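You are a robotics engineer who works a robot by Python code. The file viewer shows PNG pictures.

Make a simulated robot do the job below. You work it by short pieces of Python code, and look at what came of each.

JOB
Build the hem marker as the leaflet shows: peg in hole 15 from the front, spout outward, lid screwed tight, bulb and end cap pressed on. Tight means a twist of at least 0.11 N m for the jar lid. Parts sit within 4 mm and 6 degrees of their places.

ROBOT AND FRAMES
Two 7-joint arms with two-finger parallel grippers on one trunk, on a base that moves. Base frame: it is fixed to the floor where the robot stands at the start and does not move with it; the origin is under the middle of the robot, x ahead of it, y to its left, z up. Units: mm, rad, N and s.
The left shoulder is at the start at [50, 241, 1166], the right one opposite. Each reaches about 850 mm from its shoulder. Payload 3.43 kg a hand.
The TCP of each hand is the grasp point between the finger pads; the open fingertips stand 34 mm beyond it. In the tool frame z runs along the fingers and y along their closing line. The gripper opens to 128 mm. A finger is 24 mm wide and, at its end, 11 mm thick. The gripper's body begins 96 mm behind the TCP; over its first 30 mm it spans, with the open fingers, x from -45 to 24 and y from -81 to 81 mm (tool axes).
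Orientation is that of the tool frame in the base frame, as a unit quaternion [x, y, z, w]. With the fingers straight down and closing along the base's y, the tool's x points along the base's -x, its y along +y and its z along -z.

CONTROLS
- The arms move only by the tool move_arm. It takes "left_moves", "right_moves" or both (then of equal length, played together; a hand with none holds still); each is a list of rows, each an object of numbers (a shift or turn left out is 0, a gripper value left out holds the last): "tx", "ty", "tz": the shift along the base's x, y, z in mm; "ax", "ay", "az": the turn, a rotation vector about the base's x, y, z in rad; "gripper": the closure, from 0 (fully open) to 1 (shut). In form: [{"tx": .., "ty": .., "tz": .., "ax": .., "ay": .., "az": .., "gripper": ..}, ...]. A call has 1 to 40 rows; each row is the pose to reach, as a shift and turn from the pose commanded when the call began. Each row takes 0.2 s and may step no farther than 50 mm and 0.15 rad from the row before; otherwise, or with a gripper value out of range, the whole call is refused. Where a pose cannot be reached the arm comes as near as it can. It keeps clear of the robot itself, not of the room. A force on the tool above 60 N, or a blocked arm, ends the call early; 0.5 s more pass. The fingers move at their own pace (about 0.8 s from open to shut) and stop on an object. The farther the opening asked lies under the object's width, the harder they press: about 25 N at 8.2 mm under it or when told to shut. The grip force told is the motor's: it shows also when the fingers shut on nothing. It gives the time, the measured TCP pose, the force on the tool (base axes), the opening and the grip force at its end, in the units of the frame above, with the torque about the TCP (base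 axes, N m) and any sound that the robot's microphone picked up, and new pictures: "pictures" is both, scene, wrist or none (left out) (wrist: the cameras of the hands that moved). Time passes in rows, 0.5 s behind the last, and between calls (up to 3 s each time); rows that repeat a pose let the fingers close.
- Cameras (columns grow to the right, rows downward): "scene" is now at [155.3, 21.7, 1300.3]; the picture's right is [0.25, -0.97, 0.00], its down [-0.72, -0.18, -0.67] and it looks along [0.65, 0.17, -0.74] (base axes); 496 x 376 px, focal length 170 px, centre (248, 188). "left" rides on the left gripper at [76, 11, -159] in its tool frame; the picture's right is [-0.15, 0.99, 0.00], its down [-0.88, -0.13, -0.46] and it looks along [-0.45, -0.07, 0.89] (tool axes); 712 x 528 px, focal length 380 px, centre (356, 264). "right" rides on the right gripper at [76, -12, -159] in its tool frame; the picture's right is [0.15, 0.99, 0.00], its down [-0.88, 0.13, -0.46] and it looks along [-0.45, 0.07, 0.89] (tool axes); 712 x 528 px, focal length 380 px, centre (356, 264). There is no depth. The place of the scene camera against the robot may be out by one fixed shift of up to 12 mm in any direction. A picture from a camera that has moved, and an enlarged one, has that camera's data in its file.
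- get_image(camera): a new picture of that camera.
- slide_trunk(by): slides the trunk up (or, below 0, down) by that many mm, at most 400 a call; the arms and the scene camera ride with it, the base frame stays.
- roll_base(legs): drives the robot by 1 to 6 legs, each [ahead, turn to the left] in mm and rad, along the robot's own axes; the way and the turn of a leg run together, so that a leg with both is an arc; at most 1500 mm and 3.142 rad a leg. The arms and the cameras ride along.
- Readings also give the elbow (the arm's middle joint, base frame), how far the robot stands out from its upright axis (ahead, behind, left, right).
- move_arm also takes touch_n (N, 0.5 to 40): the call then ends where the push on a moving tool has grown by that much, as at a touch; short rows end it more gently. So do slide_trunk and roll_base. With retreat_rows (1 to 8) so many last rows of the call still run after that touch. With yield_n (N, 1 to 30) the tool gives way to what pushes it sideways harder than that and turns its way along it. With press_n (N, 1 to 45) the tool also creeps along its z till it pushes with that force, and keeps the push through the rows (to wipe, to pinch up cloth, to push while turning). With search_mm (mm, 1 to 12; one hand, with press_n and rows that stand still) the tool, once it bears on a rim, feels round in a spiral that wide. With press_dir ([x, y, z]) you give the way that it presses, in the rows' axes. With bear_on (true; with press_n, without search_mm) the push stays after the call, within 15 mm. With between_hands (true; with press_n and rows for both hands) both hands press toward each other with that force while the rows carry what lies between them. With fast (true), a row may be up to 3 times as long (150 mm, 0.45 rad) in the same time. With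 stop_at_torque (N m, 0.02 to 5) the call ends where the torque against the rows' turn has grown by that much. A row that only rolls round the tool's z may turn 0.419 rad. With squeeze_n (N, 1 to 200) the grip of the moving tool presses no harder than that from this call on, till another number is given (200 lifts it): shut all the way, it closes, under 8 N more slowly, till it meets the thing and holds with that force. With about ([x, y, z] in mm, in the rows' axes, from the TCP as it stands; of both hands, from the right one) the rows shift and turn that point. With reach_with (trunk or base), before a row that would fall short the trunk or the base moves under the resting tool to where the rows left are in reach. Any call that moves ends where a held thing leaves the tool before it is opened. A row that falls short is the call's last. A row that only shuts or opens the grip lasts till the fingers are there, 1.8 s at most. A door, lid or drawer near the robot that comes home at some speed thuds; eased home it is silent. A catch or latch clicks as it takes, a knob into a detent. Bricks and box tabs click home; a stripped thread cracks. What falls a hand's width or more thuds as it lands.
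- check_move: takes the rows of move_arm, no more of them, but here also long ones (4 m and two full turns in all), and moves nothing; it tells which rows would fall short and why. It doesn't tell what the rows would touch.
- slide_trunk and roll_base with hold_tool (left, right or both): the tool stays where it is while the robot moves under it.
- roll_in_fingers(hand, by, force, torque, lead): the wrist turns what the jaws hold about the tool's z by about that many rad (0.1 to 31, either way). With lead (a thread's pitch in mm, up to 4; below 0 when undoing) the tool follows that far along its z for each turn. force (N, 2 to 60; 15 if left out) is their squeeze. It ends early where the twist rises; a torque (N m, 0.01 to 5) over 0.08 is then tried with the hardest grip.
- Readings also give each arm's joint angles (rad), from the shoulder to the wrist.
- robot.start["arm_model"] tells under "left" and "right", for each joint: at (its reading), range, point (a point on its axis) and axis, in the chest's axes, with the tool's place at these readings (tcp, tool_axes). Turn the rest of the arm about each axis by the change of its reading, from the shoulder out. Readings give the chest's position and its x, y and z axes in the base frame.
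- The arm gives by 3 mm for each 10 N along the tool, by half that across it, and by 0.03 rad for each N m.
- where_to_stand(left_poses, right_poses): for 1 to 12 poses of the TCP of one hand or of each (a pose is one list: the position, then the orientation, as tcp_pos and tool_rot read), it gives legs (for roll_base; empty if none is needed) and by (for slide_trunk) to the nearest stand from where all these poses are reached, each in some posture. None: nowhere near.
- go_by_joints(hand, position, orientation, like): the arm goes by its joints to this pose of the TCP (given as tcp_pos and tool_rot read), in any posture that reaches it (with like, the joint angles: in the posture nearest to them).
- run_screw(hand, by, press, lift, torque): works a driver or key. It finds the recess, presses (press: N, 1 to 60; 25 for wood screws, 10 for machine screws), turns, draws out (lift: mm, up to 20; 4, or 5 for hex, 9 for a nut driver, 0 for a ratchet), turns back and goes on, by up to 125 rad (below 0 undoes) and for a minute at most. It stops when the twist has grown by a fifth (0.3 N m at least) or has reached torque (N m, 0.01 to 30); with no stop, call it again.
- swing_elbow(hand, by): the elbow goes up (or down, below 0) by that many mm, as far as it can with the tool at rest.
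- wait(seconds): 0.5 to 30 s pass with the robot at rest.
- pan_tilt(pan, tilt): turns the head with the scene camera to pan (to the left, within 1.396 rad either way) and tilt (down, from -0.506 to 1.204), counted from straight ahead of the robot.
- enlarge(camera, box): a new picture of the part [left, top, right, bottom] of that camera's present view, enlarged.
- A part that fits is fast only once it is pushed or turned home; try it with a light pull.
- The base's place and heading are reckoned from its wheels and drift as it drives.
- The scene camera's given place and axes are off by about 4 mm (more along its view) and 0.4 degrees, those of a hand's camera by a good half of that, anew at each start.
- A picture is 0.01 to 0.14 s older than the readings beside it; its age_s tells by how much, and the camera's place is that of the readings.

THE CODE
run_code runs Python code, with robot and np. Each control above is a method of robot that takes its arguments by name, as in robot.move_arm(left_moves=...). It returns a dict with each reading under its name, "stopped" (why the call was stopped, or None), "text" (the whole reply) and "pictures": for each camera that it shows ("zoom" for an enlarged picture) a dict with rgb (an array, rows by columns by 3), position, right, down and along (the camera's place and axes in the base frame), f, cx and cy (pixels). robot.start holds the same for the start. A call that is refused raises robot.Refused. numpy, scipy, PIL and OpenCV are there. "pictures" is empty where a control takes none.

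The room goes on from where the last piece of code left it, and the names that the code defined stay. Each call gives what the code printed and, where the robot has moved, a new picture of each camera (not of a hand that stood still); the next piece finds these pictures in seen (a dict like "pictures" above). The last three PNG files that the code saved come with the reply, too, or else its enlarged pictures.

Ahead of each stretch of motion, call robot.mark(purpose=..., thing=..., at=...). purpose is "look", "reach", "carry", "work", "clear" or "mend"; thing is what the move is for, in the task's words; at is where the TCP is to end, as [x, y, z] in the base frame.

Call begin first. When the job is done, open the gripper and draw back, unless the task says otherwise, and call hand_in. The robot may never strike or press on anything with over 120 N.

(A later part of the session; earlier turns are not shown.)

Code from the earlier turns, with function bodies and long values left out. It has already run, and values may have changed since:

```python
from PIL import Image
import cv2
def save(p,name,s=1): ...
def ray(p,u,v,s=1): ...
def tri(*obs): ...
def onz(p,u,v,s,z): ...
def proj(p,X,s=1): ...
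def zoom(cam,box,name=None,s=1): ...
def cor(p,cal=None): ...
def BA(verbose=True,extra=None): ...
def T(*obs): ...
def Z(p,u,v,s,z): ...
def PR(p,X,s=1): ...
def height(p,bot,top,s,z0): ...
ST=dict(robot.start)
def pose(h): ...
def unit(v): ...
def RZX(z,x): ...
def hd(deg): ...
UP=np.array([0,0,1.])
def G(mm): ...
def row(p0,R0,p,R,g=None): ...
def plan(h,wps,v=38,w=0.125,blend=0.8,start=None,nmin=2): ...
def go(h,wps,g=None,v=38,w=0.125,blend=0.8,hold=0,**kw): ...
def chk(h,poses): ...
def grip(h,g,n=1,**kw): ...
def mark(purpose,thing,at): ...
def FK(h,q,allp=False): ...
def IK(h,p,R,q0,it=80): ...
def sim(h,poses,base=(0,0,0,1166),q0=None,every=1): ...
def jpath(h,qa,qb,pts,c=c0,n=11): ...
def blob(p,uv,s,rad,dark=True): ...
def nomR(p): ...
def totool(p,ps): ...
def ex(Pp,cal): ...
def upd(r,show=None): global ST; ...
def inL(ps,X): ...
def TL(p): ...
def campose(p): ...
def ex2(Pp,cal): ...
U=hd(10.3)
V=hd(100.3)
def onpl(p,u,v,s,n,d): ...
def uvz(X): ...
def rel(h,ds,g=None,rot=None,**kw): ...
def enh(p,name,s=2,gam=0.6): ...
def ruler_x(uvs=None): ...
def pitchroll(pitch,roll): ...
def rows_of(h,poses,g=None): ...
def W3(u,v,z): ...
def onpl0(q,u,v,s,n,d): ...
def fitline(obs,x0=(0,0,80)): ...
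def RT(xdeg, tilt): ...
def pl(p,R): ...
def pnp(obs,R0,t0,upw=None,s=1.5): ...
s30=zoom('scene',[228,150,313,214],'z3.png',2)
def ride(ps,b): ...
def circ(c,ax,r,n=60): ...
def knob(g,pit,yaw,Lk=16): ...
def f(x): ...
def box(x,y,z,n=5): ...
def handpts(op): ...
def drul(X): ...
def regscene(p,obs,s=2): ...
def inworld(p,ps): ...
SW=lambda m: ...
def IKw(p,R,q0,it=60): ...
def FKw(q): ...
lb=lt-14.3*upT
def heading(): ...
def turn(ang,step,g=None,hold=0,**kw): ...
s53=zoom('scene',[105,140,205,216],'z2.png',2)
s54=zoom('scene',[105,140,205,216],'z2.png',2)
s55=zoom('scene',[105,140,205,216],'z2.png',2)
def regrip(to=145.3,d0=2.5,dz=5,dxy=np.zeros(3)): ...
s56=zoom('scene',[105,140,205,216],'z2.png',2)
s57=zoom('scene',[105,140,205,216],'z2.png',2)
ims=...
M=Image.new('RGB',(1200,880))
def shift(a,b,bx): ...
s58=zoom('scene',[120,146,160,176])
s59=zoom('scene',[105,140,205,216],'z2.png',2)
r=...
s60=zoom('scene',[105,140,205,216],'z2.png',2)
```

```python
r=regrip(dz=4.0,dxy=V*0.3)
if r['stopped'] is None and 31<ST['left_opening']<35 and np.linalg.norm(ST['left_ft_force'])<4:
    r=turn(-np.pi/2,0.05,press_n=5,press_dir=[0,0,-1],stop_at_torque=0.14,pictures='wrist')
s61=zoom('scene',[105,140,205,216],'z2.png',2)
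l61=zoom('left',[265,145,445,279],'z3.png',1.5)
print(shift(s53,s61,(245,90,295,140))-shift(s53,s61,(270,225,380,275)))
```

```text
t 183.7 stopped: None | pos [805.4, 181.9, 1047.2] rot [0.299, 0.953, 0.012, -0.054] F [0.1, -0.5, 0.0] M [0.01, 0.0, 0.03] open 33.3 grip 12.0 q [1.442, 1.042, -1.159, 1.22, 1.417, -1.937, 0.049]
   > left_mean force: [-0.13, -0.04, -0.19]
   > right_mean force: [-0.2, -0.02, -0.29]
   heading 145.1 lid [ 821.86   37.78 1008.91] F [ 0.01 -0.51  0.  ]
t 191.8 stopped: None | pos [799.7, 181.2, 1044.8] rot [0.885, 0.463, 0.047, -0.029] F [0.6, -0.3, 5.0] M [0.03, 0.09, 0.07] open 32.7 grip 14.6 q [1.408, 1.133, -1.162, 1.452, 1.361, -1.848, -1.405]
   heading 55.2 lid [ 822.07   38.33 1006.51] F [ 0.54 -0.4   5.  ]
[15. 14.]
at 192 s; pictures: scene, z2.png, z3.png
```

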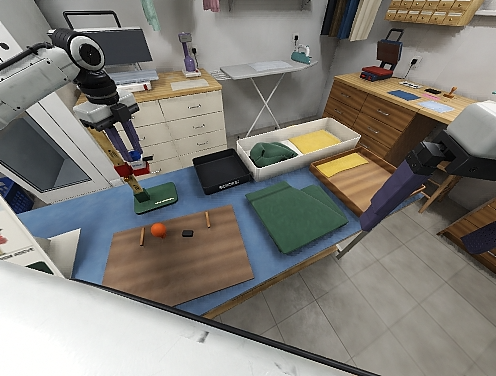

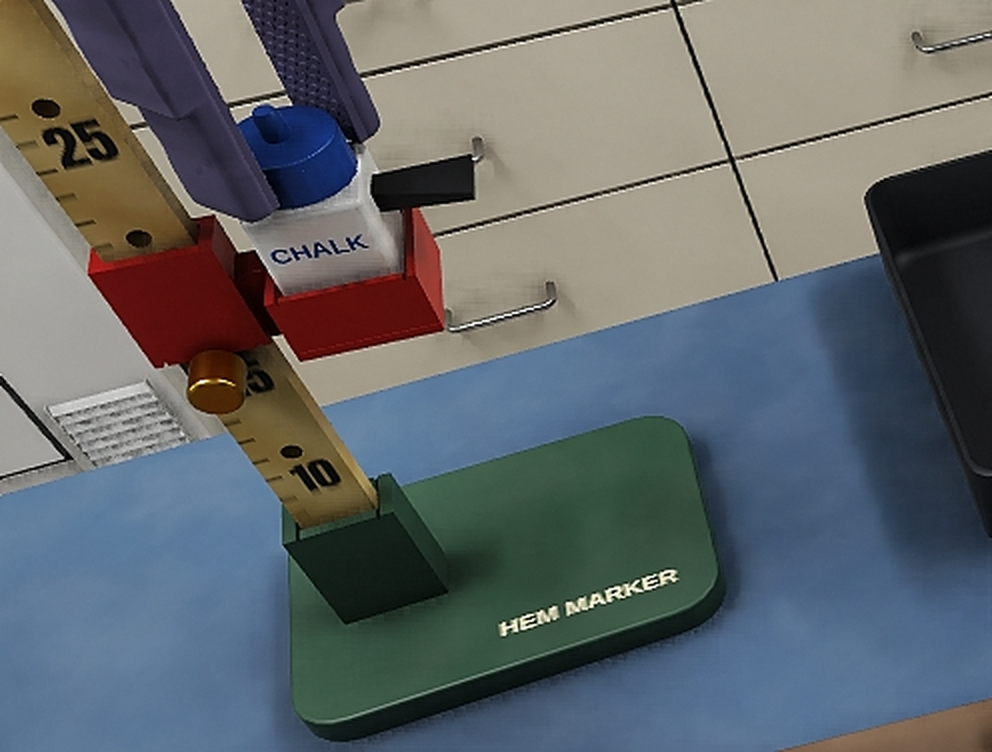

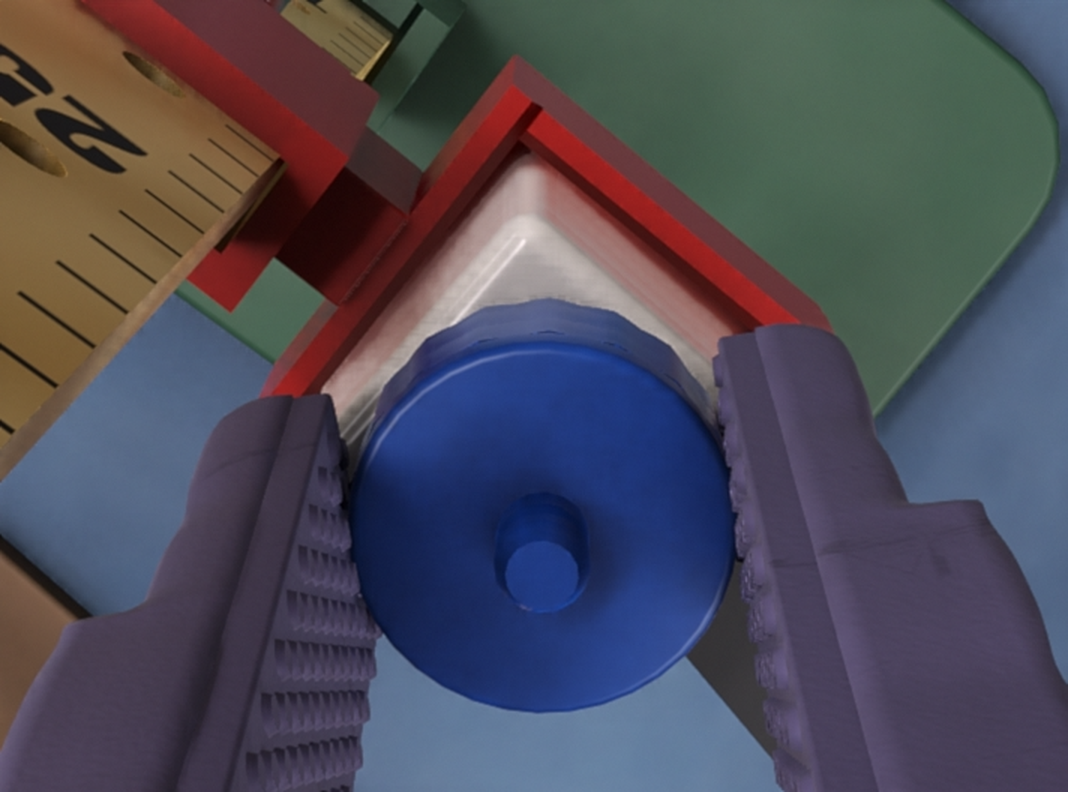

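```python
r=regrip(to=118,dz=4.3)
l62a=zoom('left',[265,145,445,279],'z1.png',1.5)
if r['stopped'] is None and 31<ST['left_opening']<35 and np.linalg.norm(ST['left_ft_force'])<4:
    r=turn(-np.radians(62),0.03,press_n=6,press_dir=[0,0,-1],stop_at_torque=0.16,pictures='wrist')
s62=zoom('scene',[105,140,205,216],'z2.png',2)
l62=zoom('left',[265,145,445,279],'z3.png',1.5)
print(shift(s53,s62,(245,90,295,140))-shift(s53,s62,(270,225,380,275)),shift(s53,s62,(490,560,690,645)),shift(s53,s62,(280,680,400,730-64)) if 0 else '')
```

```text
t 195.5 stopped: None | pos [804.4, 181.1, 1046.8] rot [0.515, 0.855, 0.025, -0.049] F [0.7, 1.0, 0.7] M [0.02, 0.01, 0.03] open 33.6 grip 12.2 q [1.408, 1.045, -1.121, 1.278, 1.363, -1.944, -0.396]
   > left_mean force: [0.03, 0.01, -0.26]
   > right_mean force: [-0.07, -0.01, 0.06]
   heading 117.9 lid [ 822.44   38.28 1008.51] F [0.87 0.86 0.7 ]
t 198.3 stopped: stopped in row 7 (left hand): the torque grew by the amount asked; the commanded pose is now the measured one | pos [802.6, 181.1, 1046.9] rot [0.583, 0.811, 0.031, -0.043] F [0.2, -0.1, 1.8] M [0.0, -0.03, 0.06] open 33.6 grip 11.4 q [1.401, 1.058, -1.121, 1.316, 1.356, -1.932, -0.541]
   heading 108.6 lid [ 821.64   38.67 1008.59] F [ 0.18 -0.13  1.8 ]
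[ -1.25 -16.25] [0. 0.]
at 198 s; pictures: scene, left, z1.png, z2.png, z3.png
```

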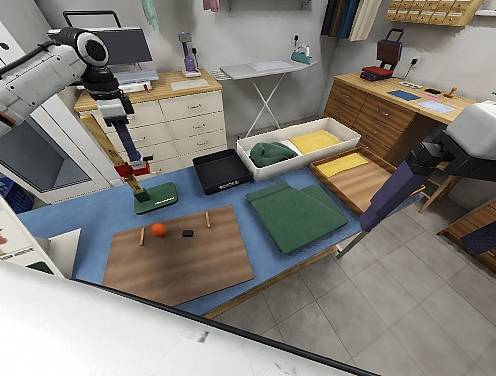

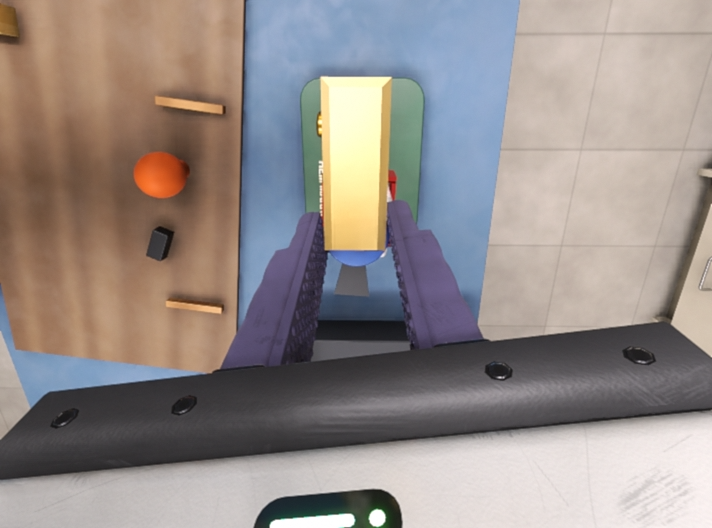

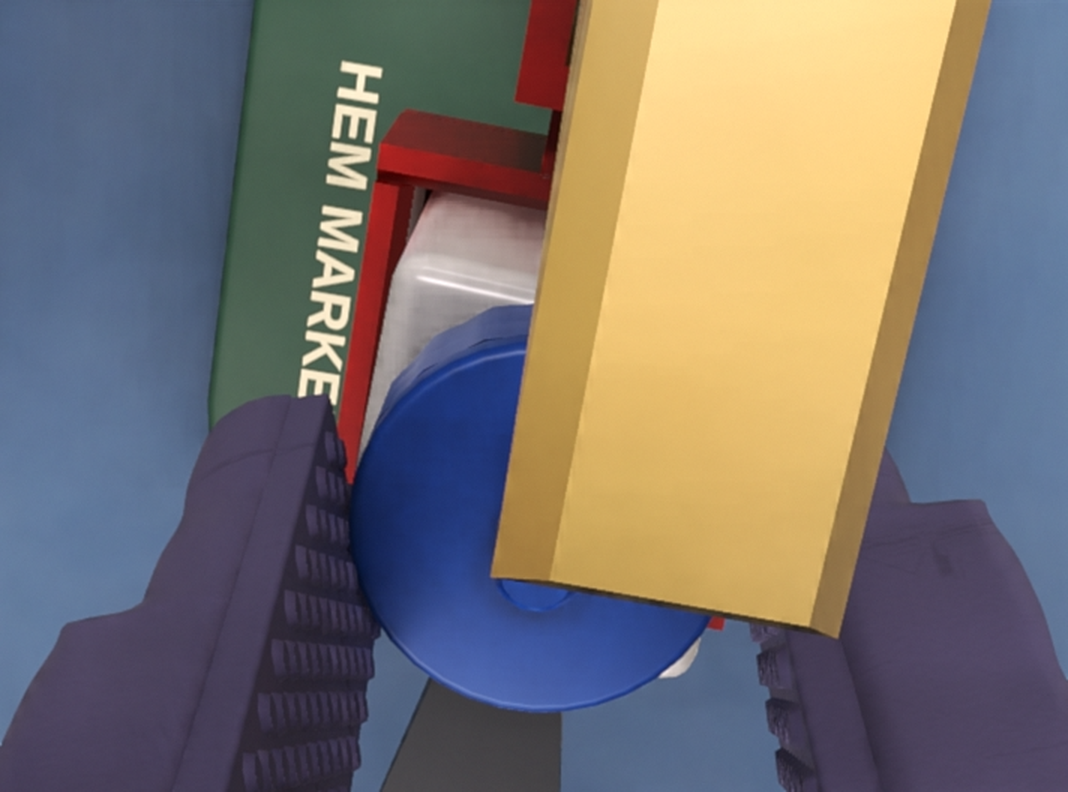

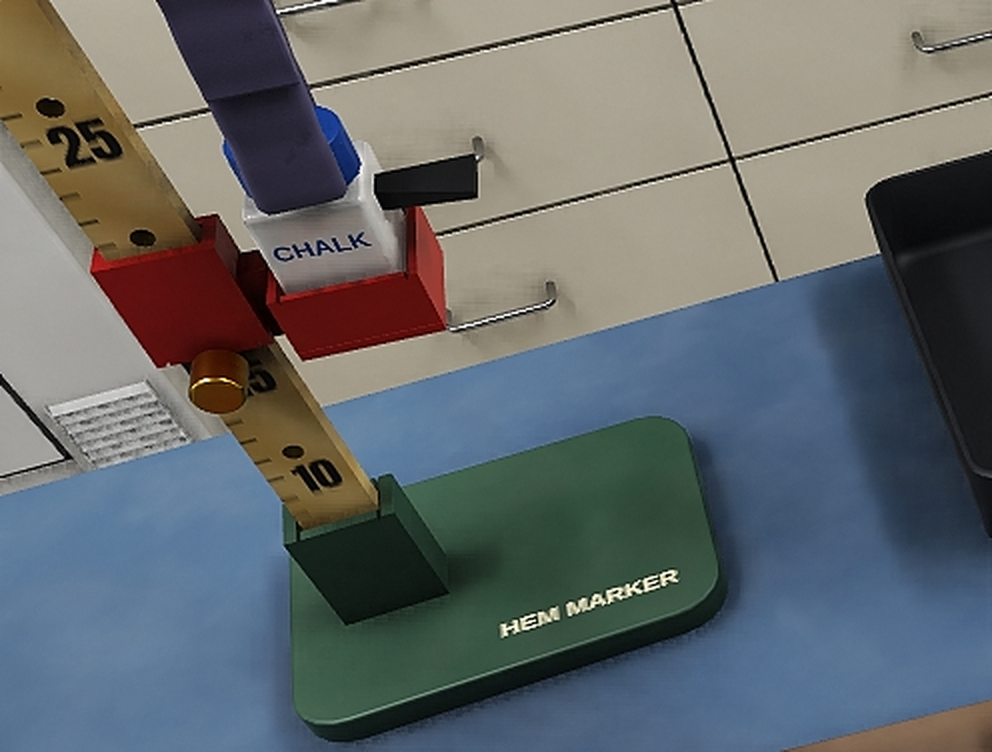

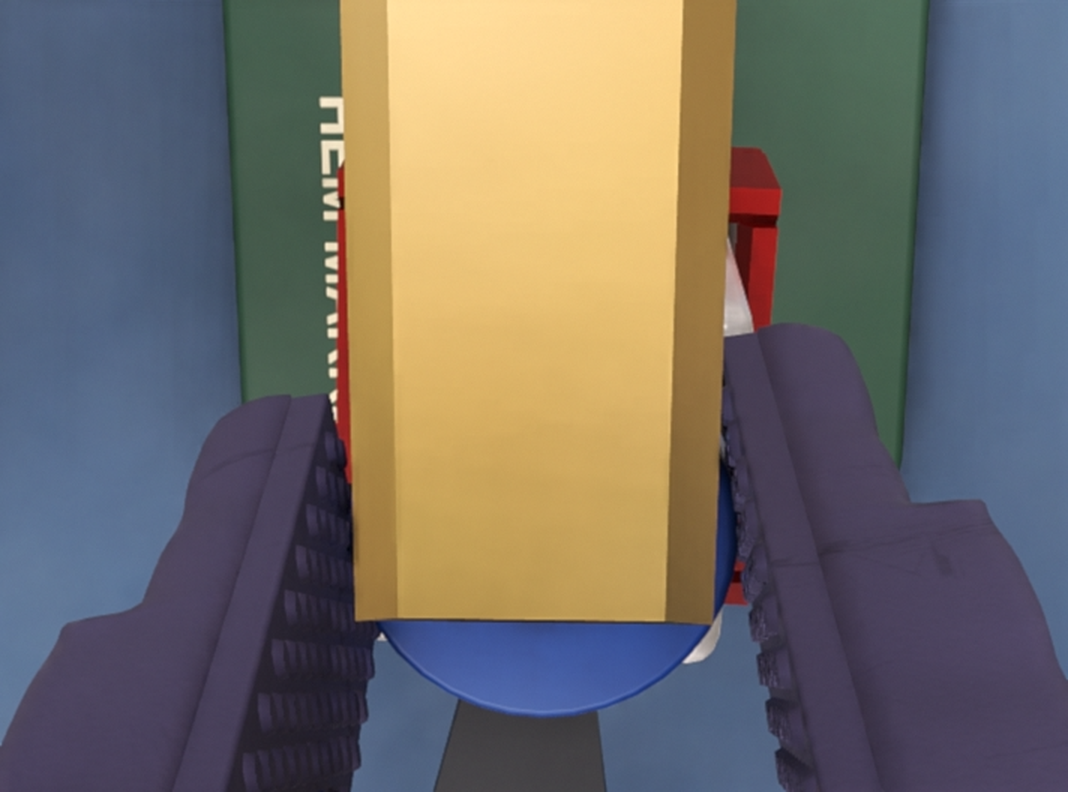

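```python
r=turn(-0.04,0.015,hold=2,press_n=6,press_dir=[0,0,-1],stop_at_torque=0.2)
Mz=[ST['left_moment'][2]]
for i in range(2):
    r=upd(robot.wait(seconds=0.5));Mz.append(ST['left_moment'][2])
print(Mz);print([l for l in r['text'].splitlines() if 'left' in l and ('force' in l or 'moment' in l)])
s63=zoom('scene',[105,140,205,216],'z2.png',2)
print(shift(s53,s63,(490,560,690,645)))
```

```text
t 199.9 stopped: None | pos [802.7, 181.0, 1045.1] rot [0.598, 0.8, 0.031, -0.041] F [-0.7, -0.6, 4.8] M [-0.04, 0.06, 0.12] open 33.6 grip 12.2 q [1.396, 1.063, -1.119, 1.326, 1.354, -1.925, -0.572]
   > left_mean force: [-0.51, -0.51, 5.93]
   > right_mean force: [0.11, 0.15, 0.08]
   heading 106.4 lid [ 821.9    38.45 1006.78] F [-0.8  -0.47  4.8 ]
[0.12, 0.14, 0.16]
['left_ft_force: [-0.3, 0.3, 5.6]', 'left_mean force: [-0.58, -0.84, 5.57]', 'left_moment: [-0.01, 0.04, 0.16]', 'left_grip_force: 11.7']
[0.   0.25]
at 201 s; pictures: scene, z2.png
```

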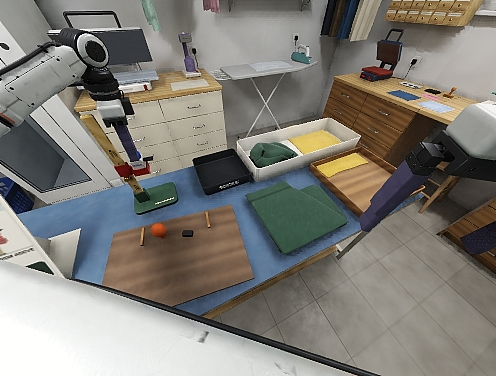

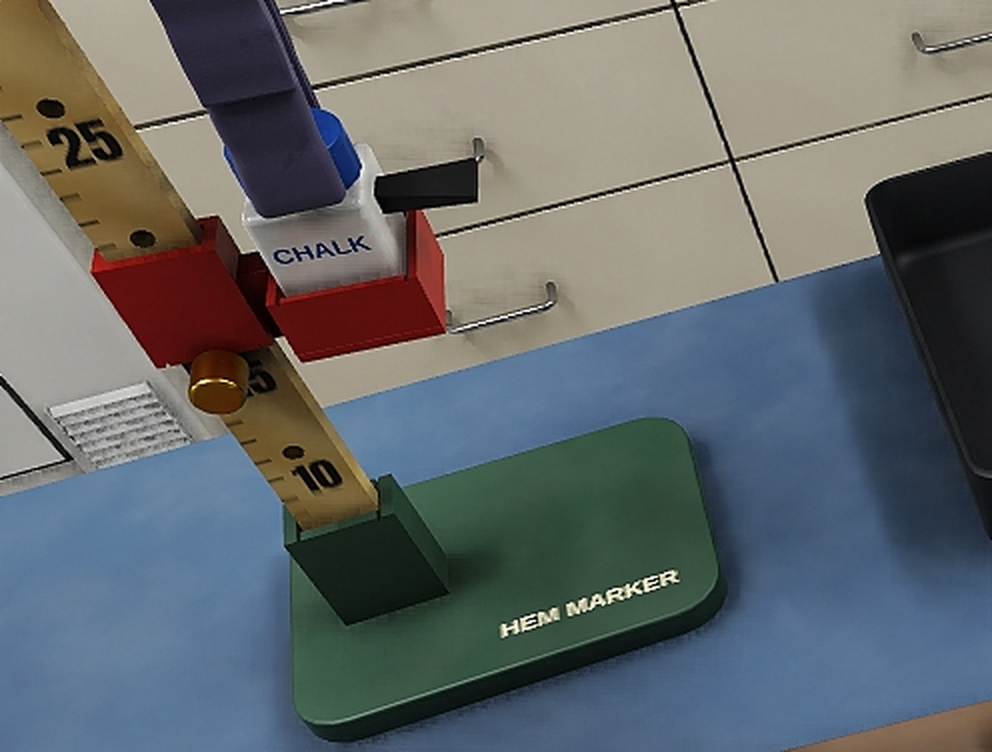

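```python
r=turn(-0.035,0.012,hold=2,press_n=6,press_dir=[0,0,-1],stop_at_torque=0.13)
Mz=[ST['left_moment'][2]]
r=upd(robot.wait(seconds=0.5));Mz.append(ST['left_moment'][2])
print(Mz)
s64=zoom('scene',[105,140,205,216],'z2.png',2)
print(shift(s53,s64,(490,560,690,645)))
sb=zoom('scene',[138,213,208,266],'z3.png',2)
```

```text
t 202.1 stopped: None | pos [802.9, 181.2, 1045.0] rot [0.612, 0.79, 0.028, -0.041] F [-1.0, -0.9, 6.0] M [0.01, 0.07, 0.17] open 33.6 grip 12.5 q [1.396, 1.063, -1.119, 1.321, 1.356, -1.925, -0.611]
   > left_mean force: [-1.51, -0.83, 5.92]
   > right_mean force: [-0.05, 0.31, -0.26]
   heading 104.5 lid [ 822.03   38.45 1006.66] F [-1.14 -0.71  6.  ]
[0.17, 0.17]
[0.   0.25]
at 203 s; pictures: scene, z2.png, z3.png
```

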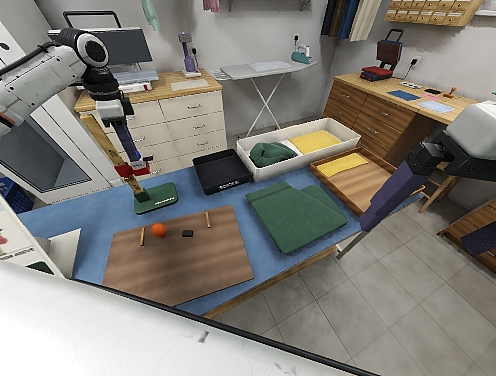

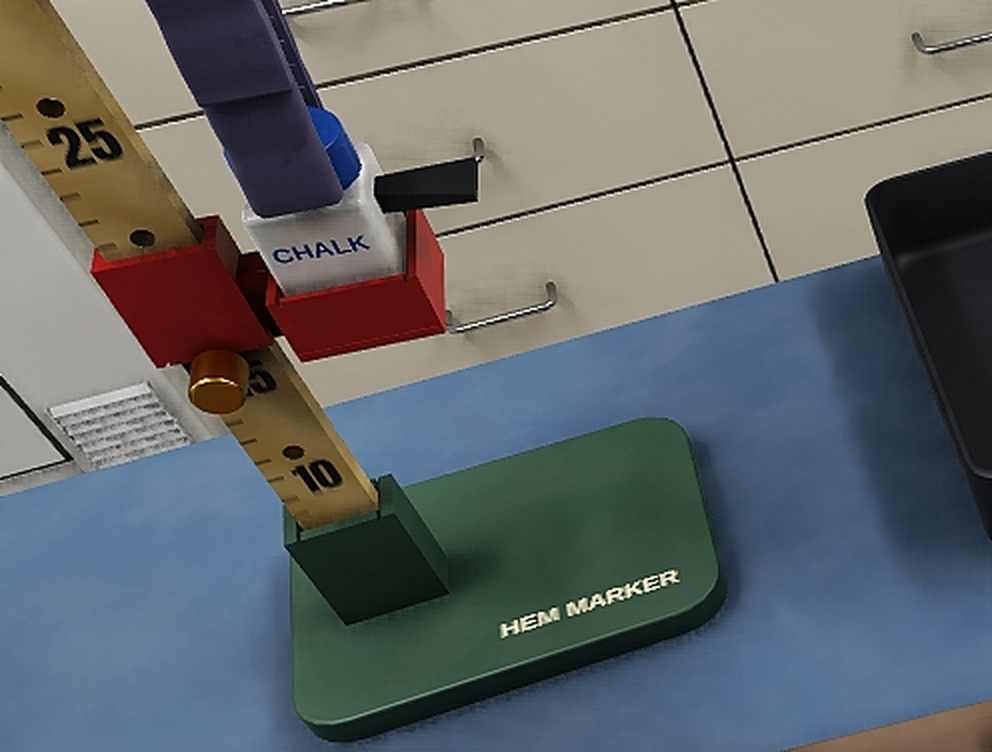

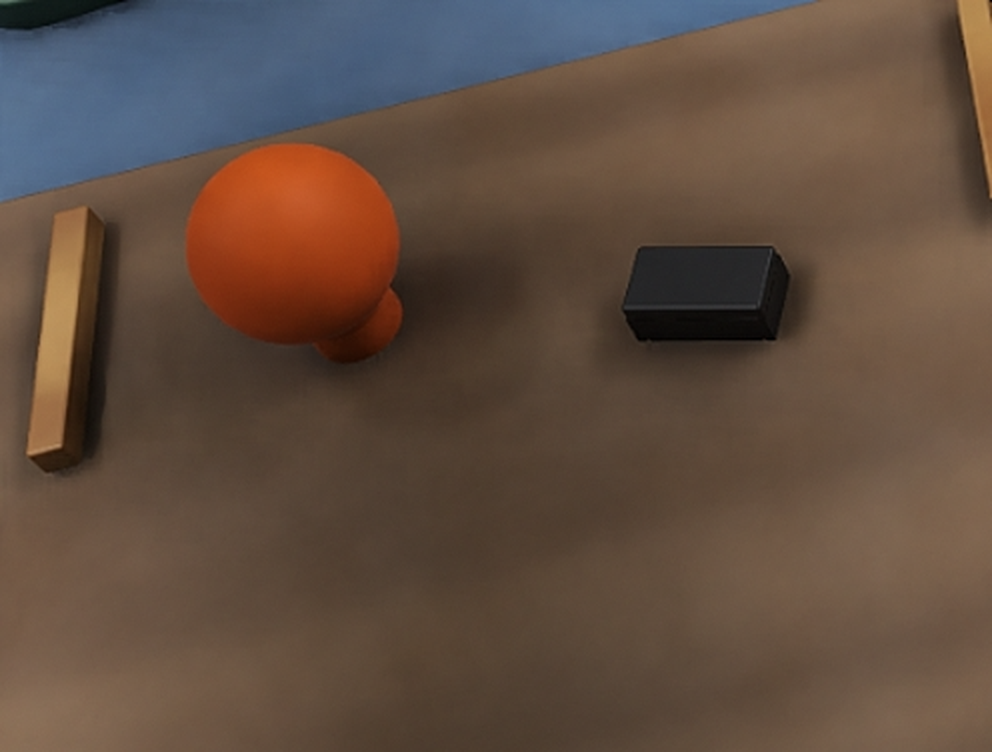

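```python
l65=zoom('left',[300,225,420,314],'z1.png',1.5)
# bulb model from two scene stands
qa=cor(s30);qb=cor(sb);qb['position']=qb['position']-[1,3.3,0]
def mask(p):
    a=p['rgb'].astype(float);return ((a[...,0]>2.1*a[...,1])|((a[...,0]>3*a[...,2])&(a[...,0]>1.75*a[...,1])))&(a[...,0]>25)
c=tri((qa,194.5,246,2),(qb,293,243,2));print('bulb centre',c,'width',125/2/qa['f']*((c[0]-qa['position'])@qa['along']))
print('neck bottom front',onz(qa,197,353,2,807.4),'width',59/2/qa['f']*((c[0]-UP*30-qa['position'])@qa['along']))
d=unit(c[0]-qa['position']);el=np.arcsin(-d[2]);hh=148/4/qa['f']*((c[0]-qa['position'])@qa['along']);print(np.degrees(el),hh,np.sqrt((hh**2-(20*np.sin(el))**2))/np.cos(el))
```

```text
bulb centre (array([614.53, 156.93, 849.84]), [0.34, 0.34]) width 41.15716581817943
neck bottom front [607.12 154.33 807.4 ] width 20.088572029768333
42.193454039978526 24.36504216436222 27.43725221988358
at 203 s; pictures: z1.png
```

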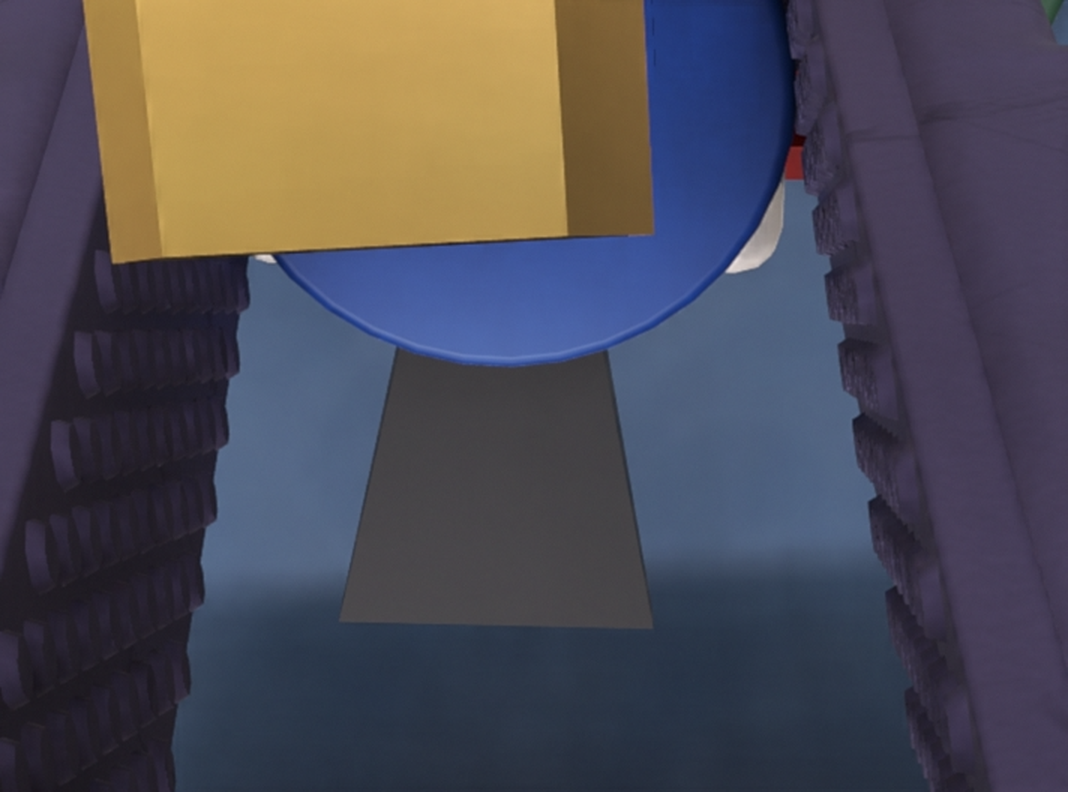

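```python
ps=pose('left');lw=inworld(l65,ps)
a=onz(lw,340,622,1.5,996);b=onz(lw,653,629,1.5,996);yw=np.degrees(np.arctan2(*(b-a)[1::-1]))-10.3;print('spout yaw',yw,np.linalg.norm(b-a))
a=onz(lw,161,256,1.5,1153);b=onz(lw,568,236,1.5,1153);print('ruler yaw',np.degrees(np.arctan2(*(b-a)[1::-1]))-10.3)
ang=float(np.radians(np.clip(-yw,0,7)))
rows=[dict(az=ang*f,tz=3.0*min(1,2*f)) for f in (.25,.5,.75,1,1)]
r=upd(robot.move_arm(left_moves=rows,about=[float(x) for x in ps[1].apply(lb)]),'left')
l66=zoom('left',[300,225,420,314],'z1.png',1.5);ps66=pose('left');print(heading())
```

```text
spout yaw -4.765215440698128 21.694392324864403
ruler yaw -0.5370370966577234
t 203.9 stopped: None | pos [803.4, 181.3, 1045.5] rot [0.584, 0.81, 0.027, -0.043] F [-0.5, -1.3, 2.7] M [-0.04, -0.06, -0.03] open 33.6 grip 12.2 q [1.396, 1.056, -1.114, 1.311, 1.354, -1.932, -0.546]
108.39877005039646
at 204 s; pictures: scene, left, z1.png
```

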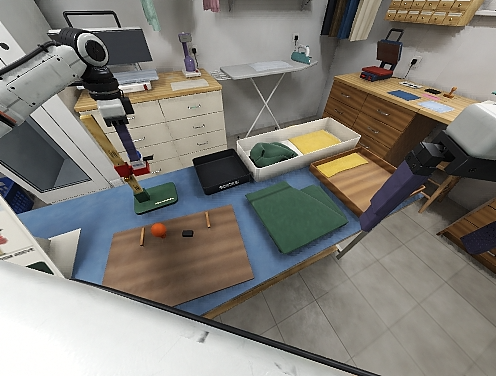

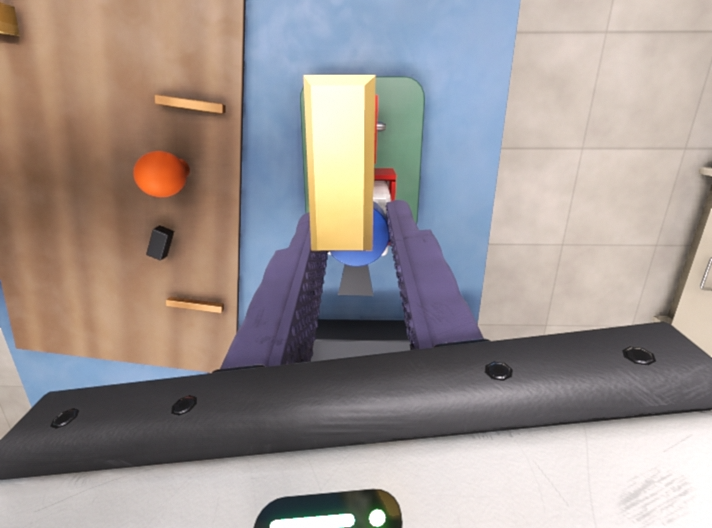

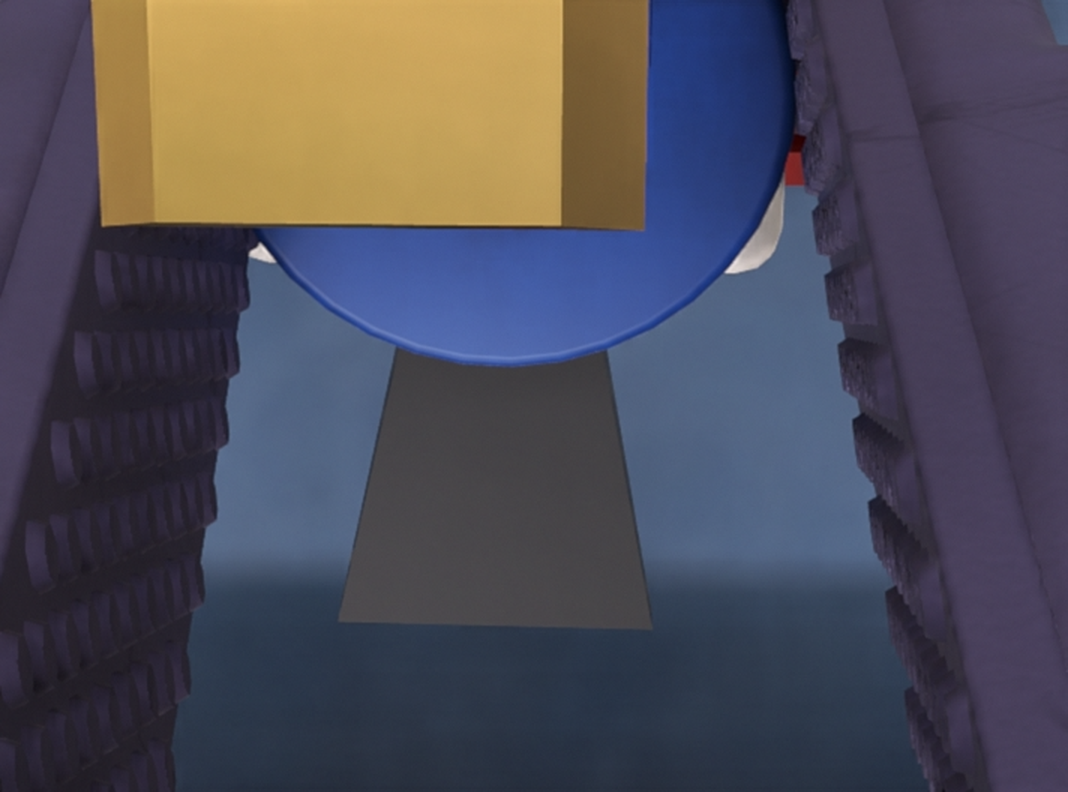

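```python
p0,R0=pose('left');lw=inworld(l66,(p0,R0))
mark('clear','lid',p0+UP*40-V*30)
r=upd(robot.move_arm(left_moves=[dict(tz=1.0,gripper=G(62))]*3,squeeze_n=200),'left')
p0,R0=pose('left')
bulb=np.array([615.5,157.5,849.5]);Rbu=RT(138,0)
gb=bulb+UP*22
W=[(p0+UP*40-V*4,R0),(p0+UP*42-V*35-U*65,RT(115,-3)),(gb+UP*105+U*15,Rbu),(gb+UP*58,Rbu)]
pA=plan('left',W,blend=0.5)
print([(round(drul(p+R.apply(handpts(62)))),uvz(p+R.apply([0,0,34])).round()) for p,R in pA])
c=chk('left',pA+[(gb,Rbu),(gb+UP*100,Rbu),(W3(822,10,1105),Rbu),(W3(822,38,1080),Rbu)])
if 'every row' in c['text'] and ST['left_opening']>50:
    mark('reach','bulb',gb)
    r=go('left',W,blend=0.5,hold=1,pictures='wrist')
    l67=zoom('left',[255,125,455,273],'z1.png',1.5)
    s67=zoom('scene',[115,175,205,243],'z2.png',2)
```

```text
t 205.1 stopped: None | pos [803.4, 181.3, 1045.5] rot [0.579, 0.813, 0.028, -0.044] F [-0.3, -0.2, 0.3] M [0.0, 0.02, 0.01] open 62.2 grip 0.0 q [1.396, 1.056, -1.112, 1.311, 1.354, -1.934, -0.538]
   > left_mean force: [-0.23, -0.15, 0.12]
   > right_mean force: [-0.25, -0.13, 0.14]
[(29, array([ 821.,   36., 1031.])), (33, array([ 805.,   26., 1050.])), (42, array([ 774.,   11., 1052.])), (32, array([ 745.,    8., 1039.])), (33, array([ 720.,   16., 1015.])), (51, array([695.,  26., 990.])), (69, array([670.,  36., 964.])), (92, array([649.,  43., 936.])), (103, array([638.,  45., 910.])), (108, array([634.,  45., 896.]))]
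every row is in reach
t 207.7 stopped: None | pos [617.3, 156.0, 931.3] rot [0.359, 0.933, 0.002, 0.0] F [-0.3, 0.4, 0.5] M [-0.02, 0.02, 0.02] open 62.2 grip 0.1 q [1.208, 1.459, -1.4, 2.192, 1.426, -1.445, 0.511]
at 208 s; pictures: scene, left, z1.png, z2.png
```

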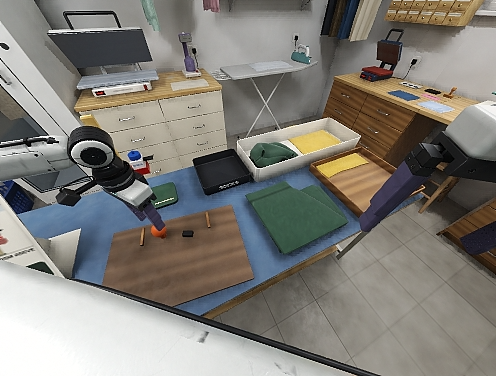

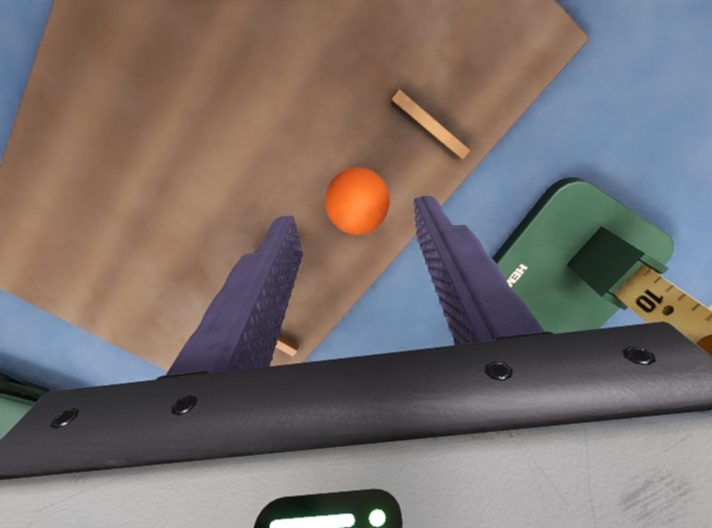

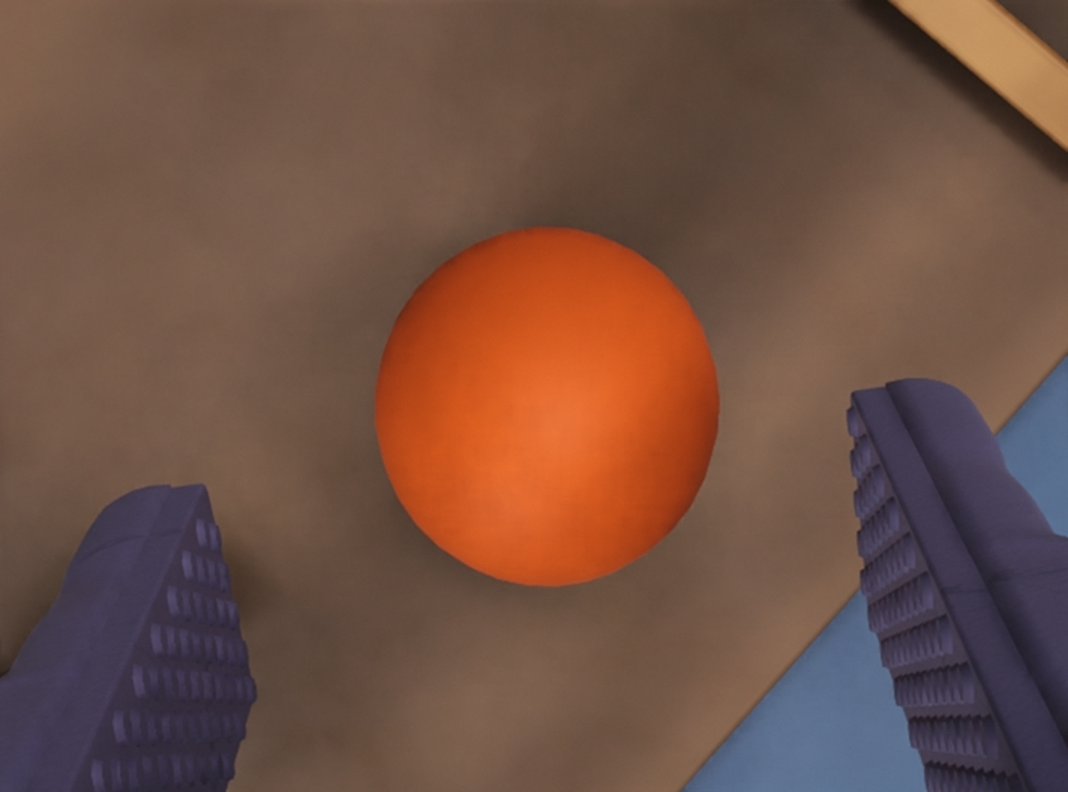

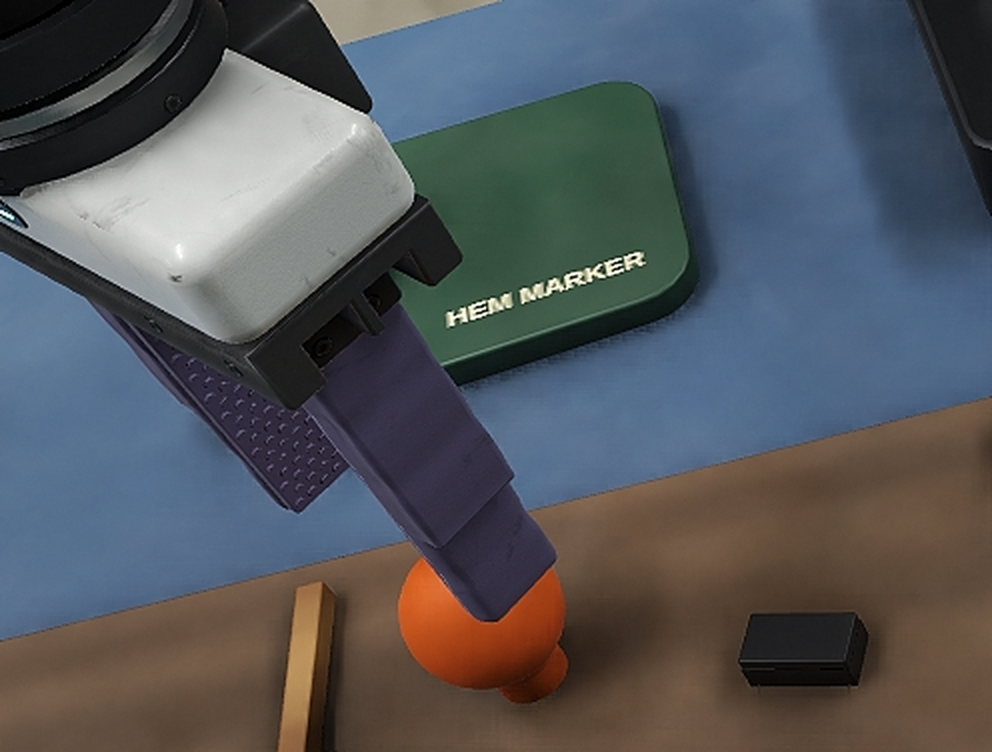

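```python
ps=pose('left');lw=inworld(l67,ps)
bc=onz(lw,547,406,1.5,849.5);print(bc,np.linalg.norm(onz(lw,375,406,1.5,849.5)-onz(lw,720,406,1.5,849.5)))
d=bc+UP*22-ps[0];print(d)
r=rel('left',[d*[.7,.7,.2],d*[1,1,.55],d*[1,1,.85],d,d],g=G(56),pictures='wrist')
l68=zoom('left',[270,170,440,296],'z1.png',1.5)
```

```text
[617.58 156.86 849.5 ] 41.76679024317502
[  0.28   0.86 -59.8 ]
t 208.9 stopped: None | pos [617.2, 158.2, 868.6] rot [0.363, 0.932, 0.002, -0.001] F [0.3, 1.3, 0.2] M [-0.02, 0.0, 0.01] open 56.5 grip 0.0 q [1.084, 1.414, -1.473, 2.124, 1.299, -1.293, 0.508]
at 209 s; pictures: scene, left, z1.png
```

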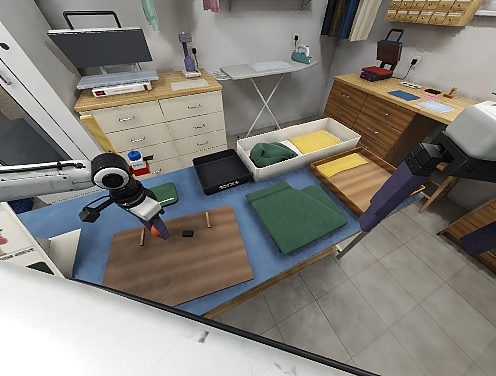

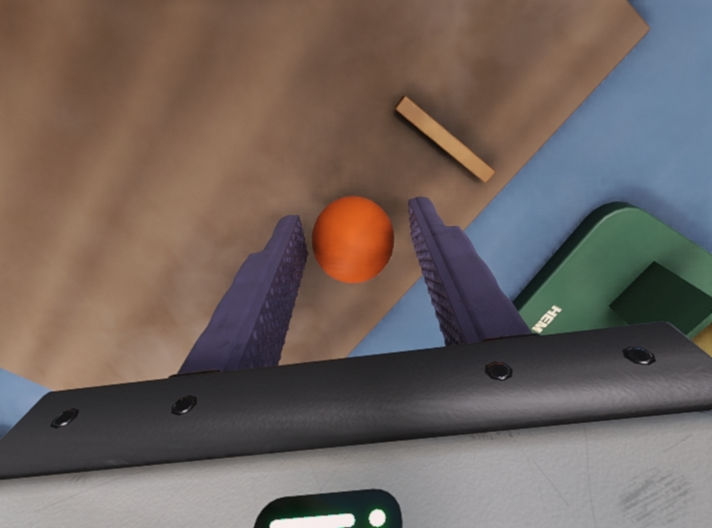

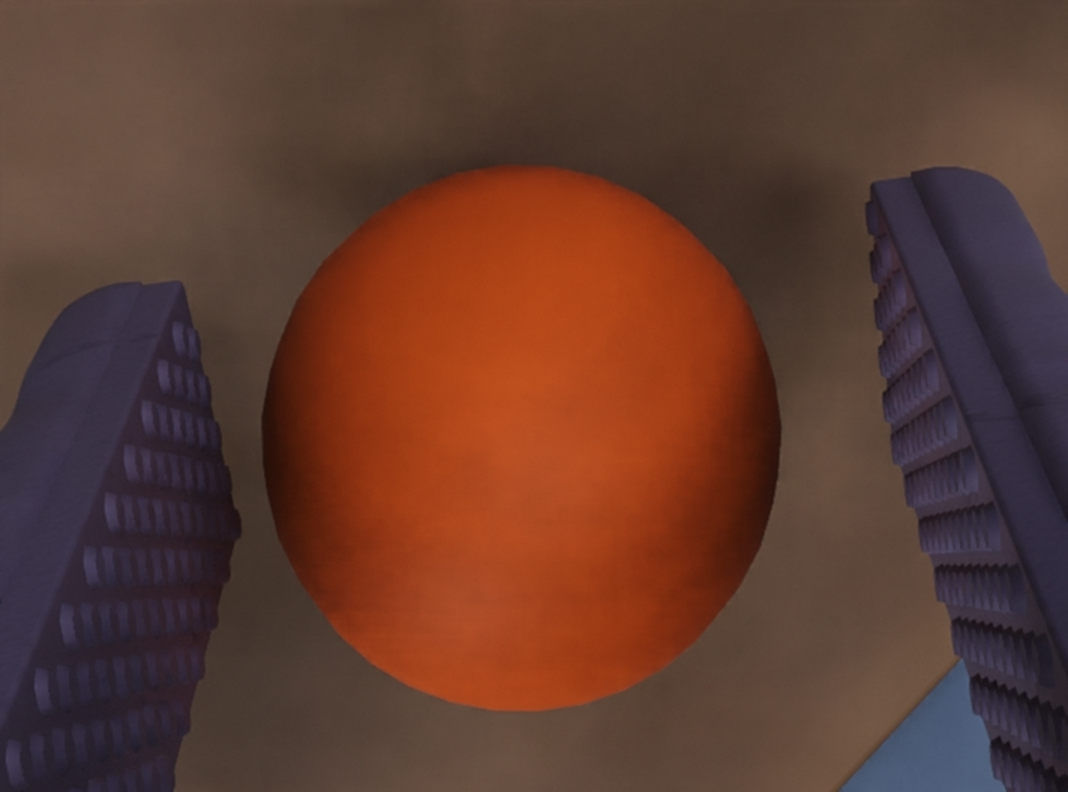

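```python
t=Z(TL(l68),521.5,438,1.5,20.3);print(t)
p0,R0=pose('left');d=R0.apply([0,t[1]*1.1,0])
r=rel('left',[d]*6,g=[G(56),G(52),1,1,1,1])
psb=pose('left');l69=zoom('left',[270,170,440,296],'z1.png',1.5)
p0,R0=psb
nipW=W3(821.5,38,1030.5)
tb=nipW+UP*(9+62)-hd(138)*16
W=[(p0+UP*60,Rbu),(tb-U*105-V*15+UP*3,Rbu),(tb,Rbu)]
pA=plan('left',W,blend=0.6);bp=np.vstack([circ([0,0,20],UP,21),circ([0,0,62],UP,10)])
print([(round(drul(p+R.apply(handpts(42)))),round(drul(p+R.apply(bp))),uvz(p+R.apply([0,0,62])).round()) for p,R in pA[4:]])
c=chk('left',pA)
if 'every row' in c['text'] and 36<ST['left_opening']<44:
    mark('carry','bulb',nipW+UP*52)
    r=go('left',W,blend=0.6,hold=1,pictures='wrist')
    l70=zoom('left',[255,125,475,288],'z2.png',1.5)
    s70=zoom('scene',[92,112,172,173],'z3.png',2)
```

```text
[-0.36 -1.88 20.3 ]
t 210.7 stopped: None | pos [613.8, 156.2, 871.0] rot [0.359, 0.933, 0.003, -0.001] F [0.1, -0.3, 0.5] M [0.02, 0.0, 0.0] open 40.1 grip 24.9 q [1.084, 1.415, -1.471, 2.133, 1.297, -1.297, 0.525]
   > left_mean force: [-0.15, 0.07, 0.44]
   > right_mean force: [0.22, -0.1, -0.01]
[(60, 122, array([684.,  25., 965.])), (46, 108, array([702.,  19., 998.])), (46, 93, array([ 722.,   14., 1027.])), (47, 70, array([ 750.,   14., 1040.])), (24, 44, array([ 787.,   19., 1041.])), (22, 31, array([ 816.,   23., 1040.])), (30, 29, array([ 831.,   25., 1039.]))]
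every row is in reach
t 213.3 stopped: None | pos [813.6, 174.4, 1099.8] rot [0.36, 0.933, -0.004, 0.001] F [0.3, -0.6, -0.8] M [0.02, 0.01, 0.0] open 40.1 grip 24.9 q [1.592, 1.065, -1.22, 1.246, 1.464, -1.922, -0.065]
at 213 s; pictures: scene, left, z1.png, z2.png, z3.png
```

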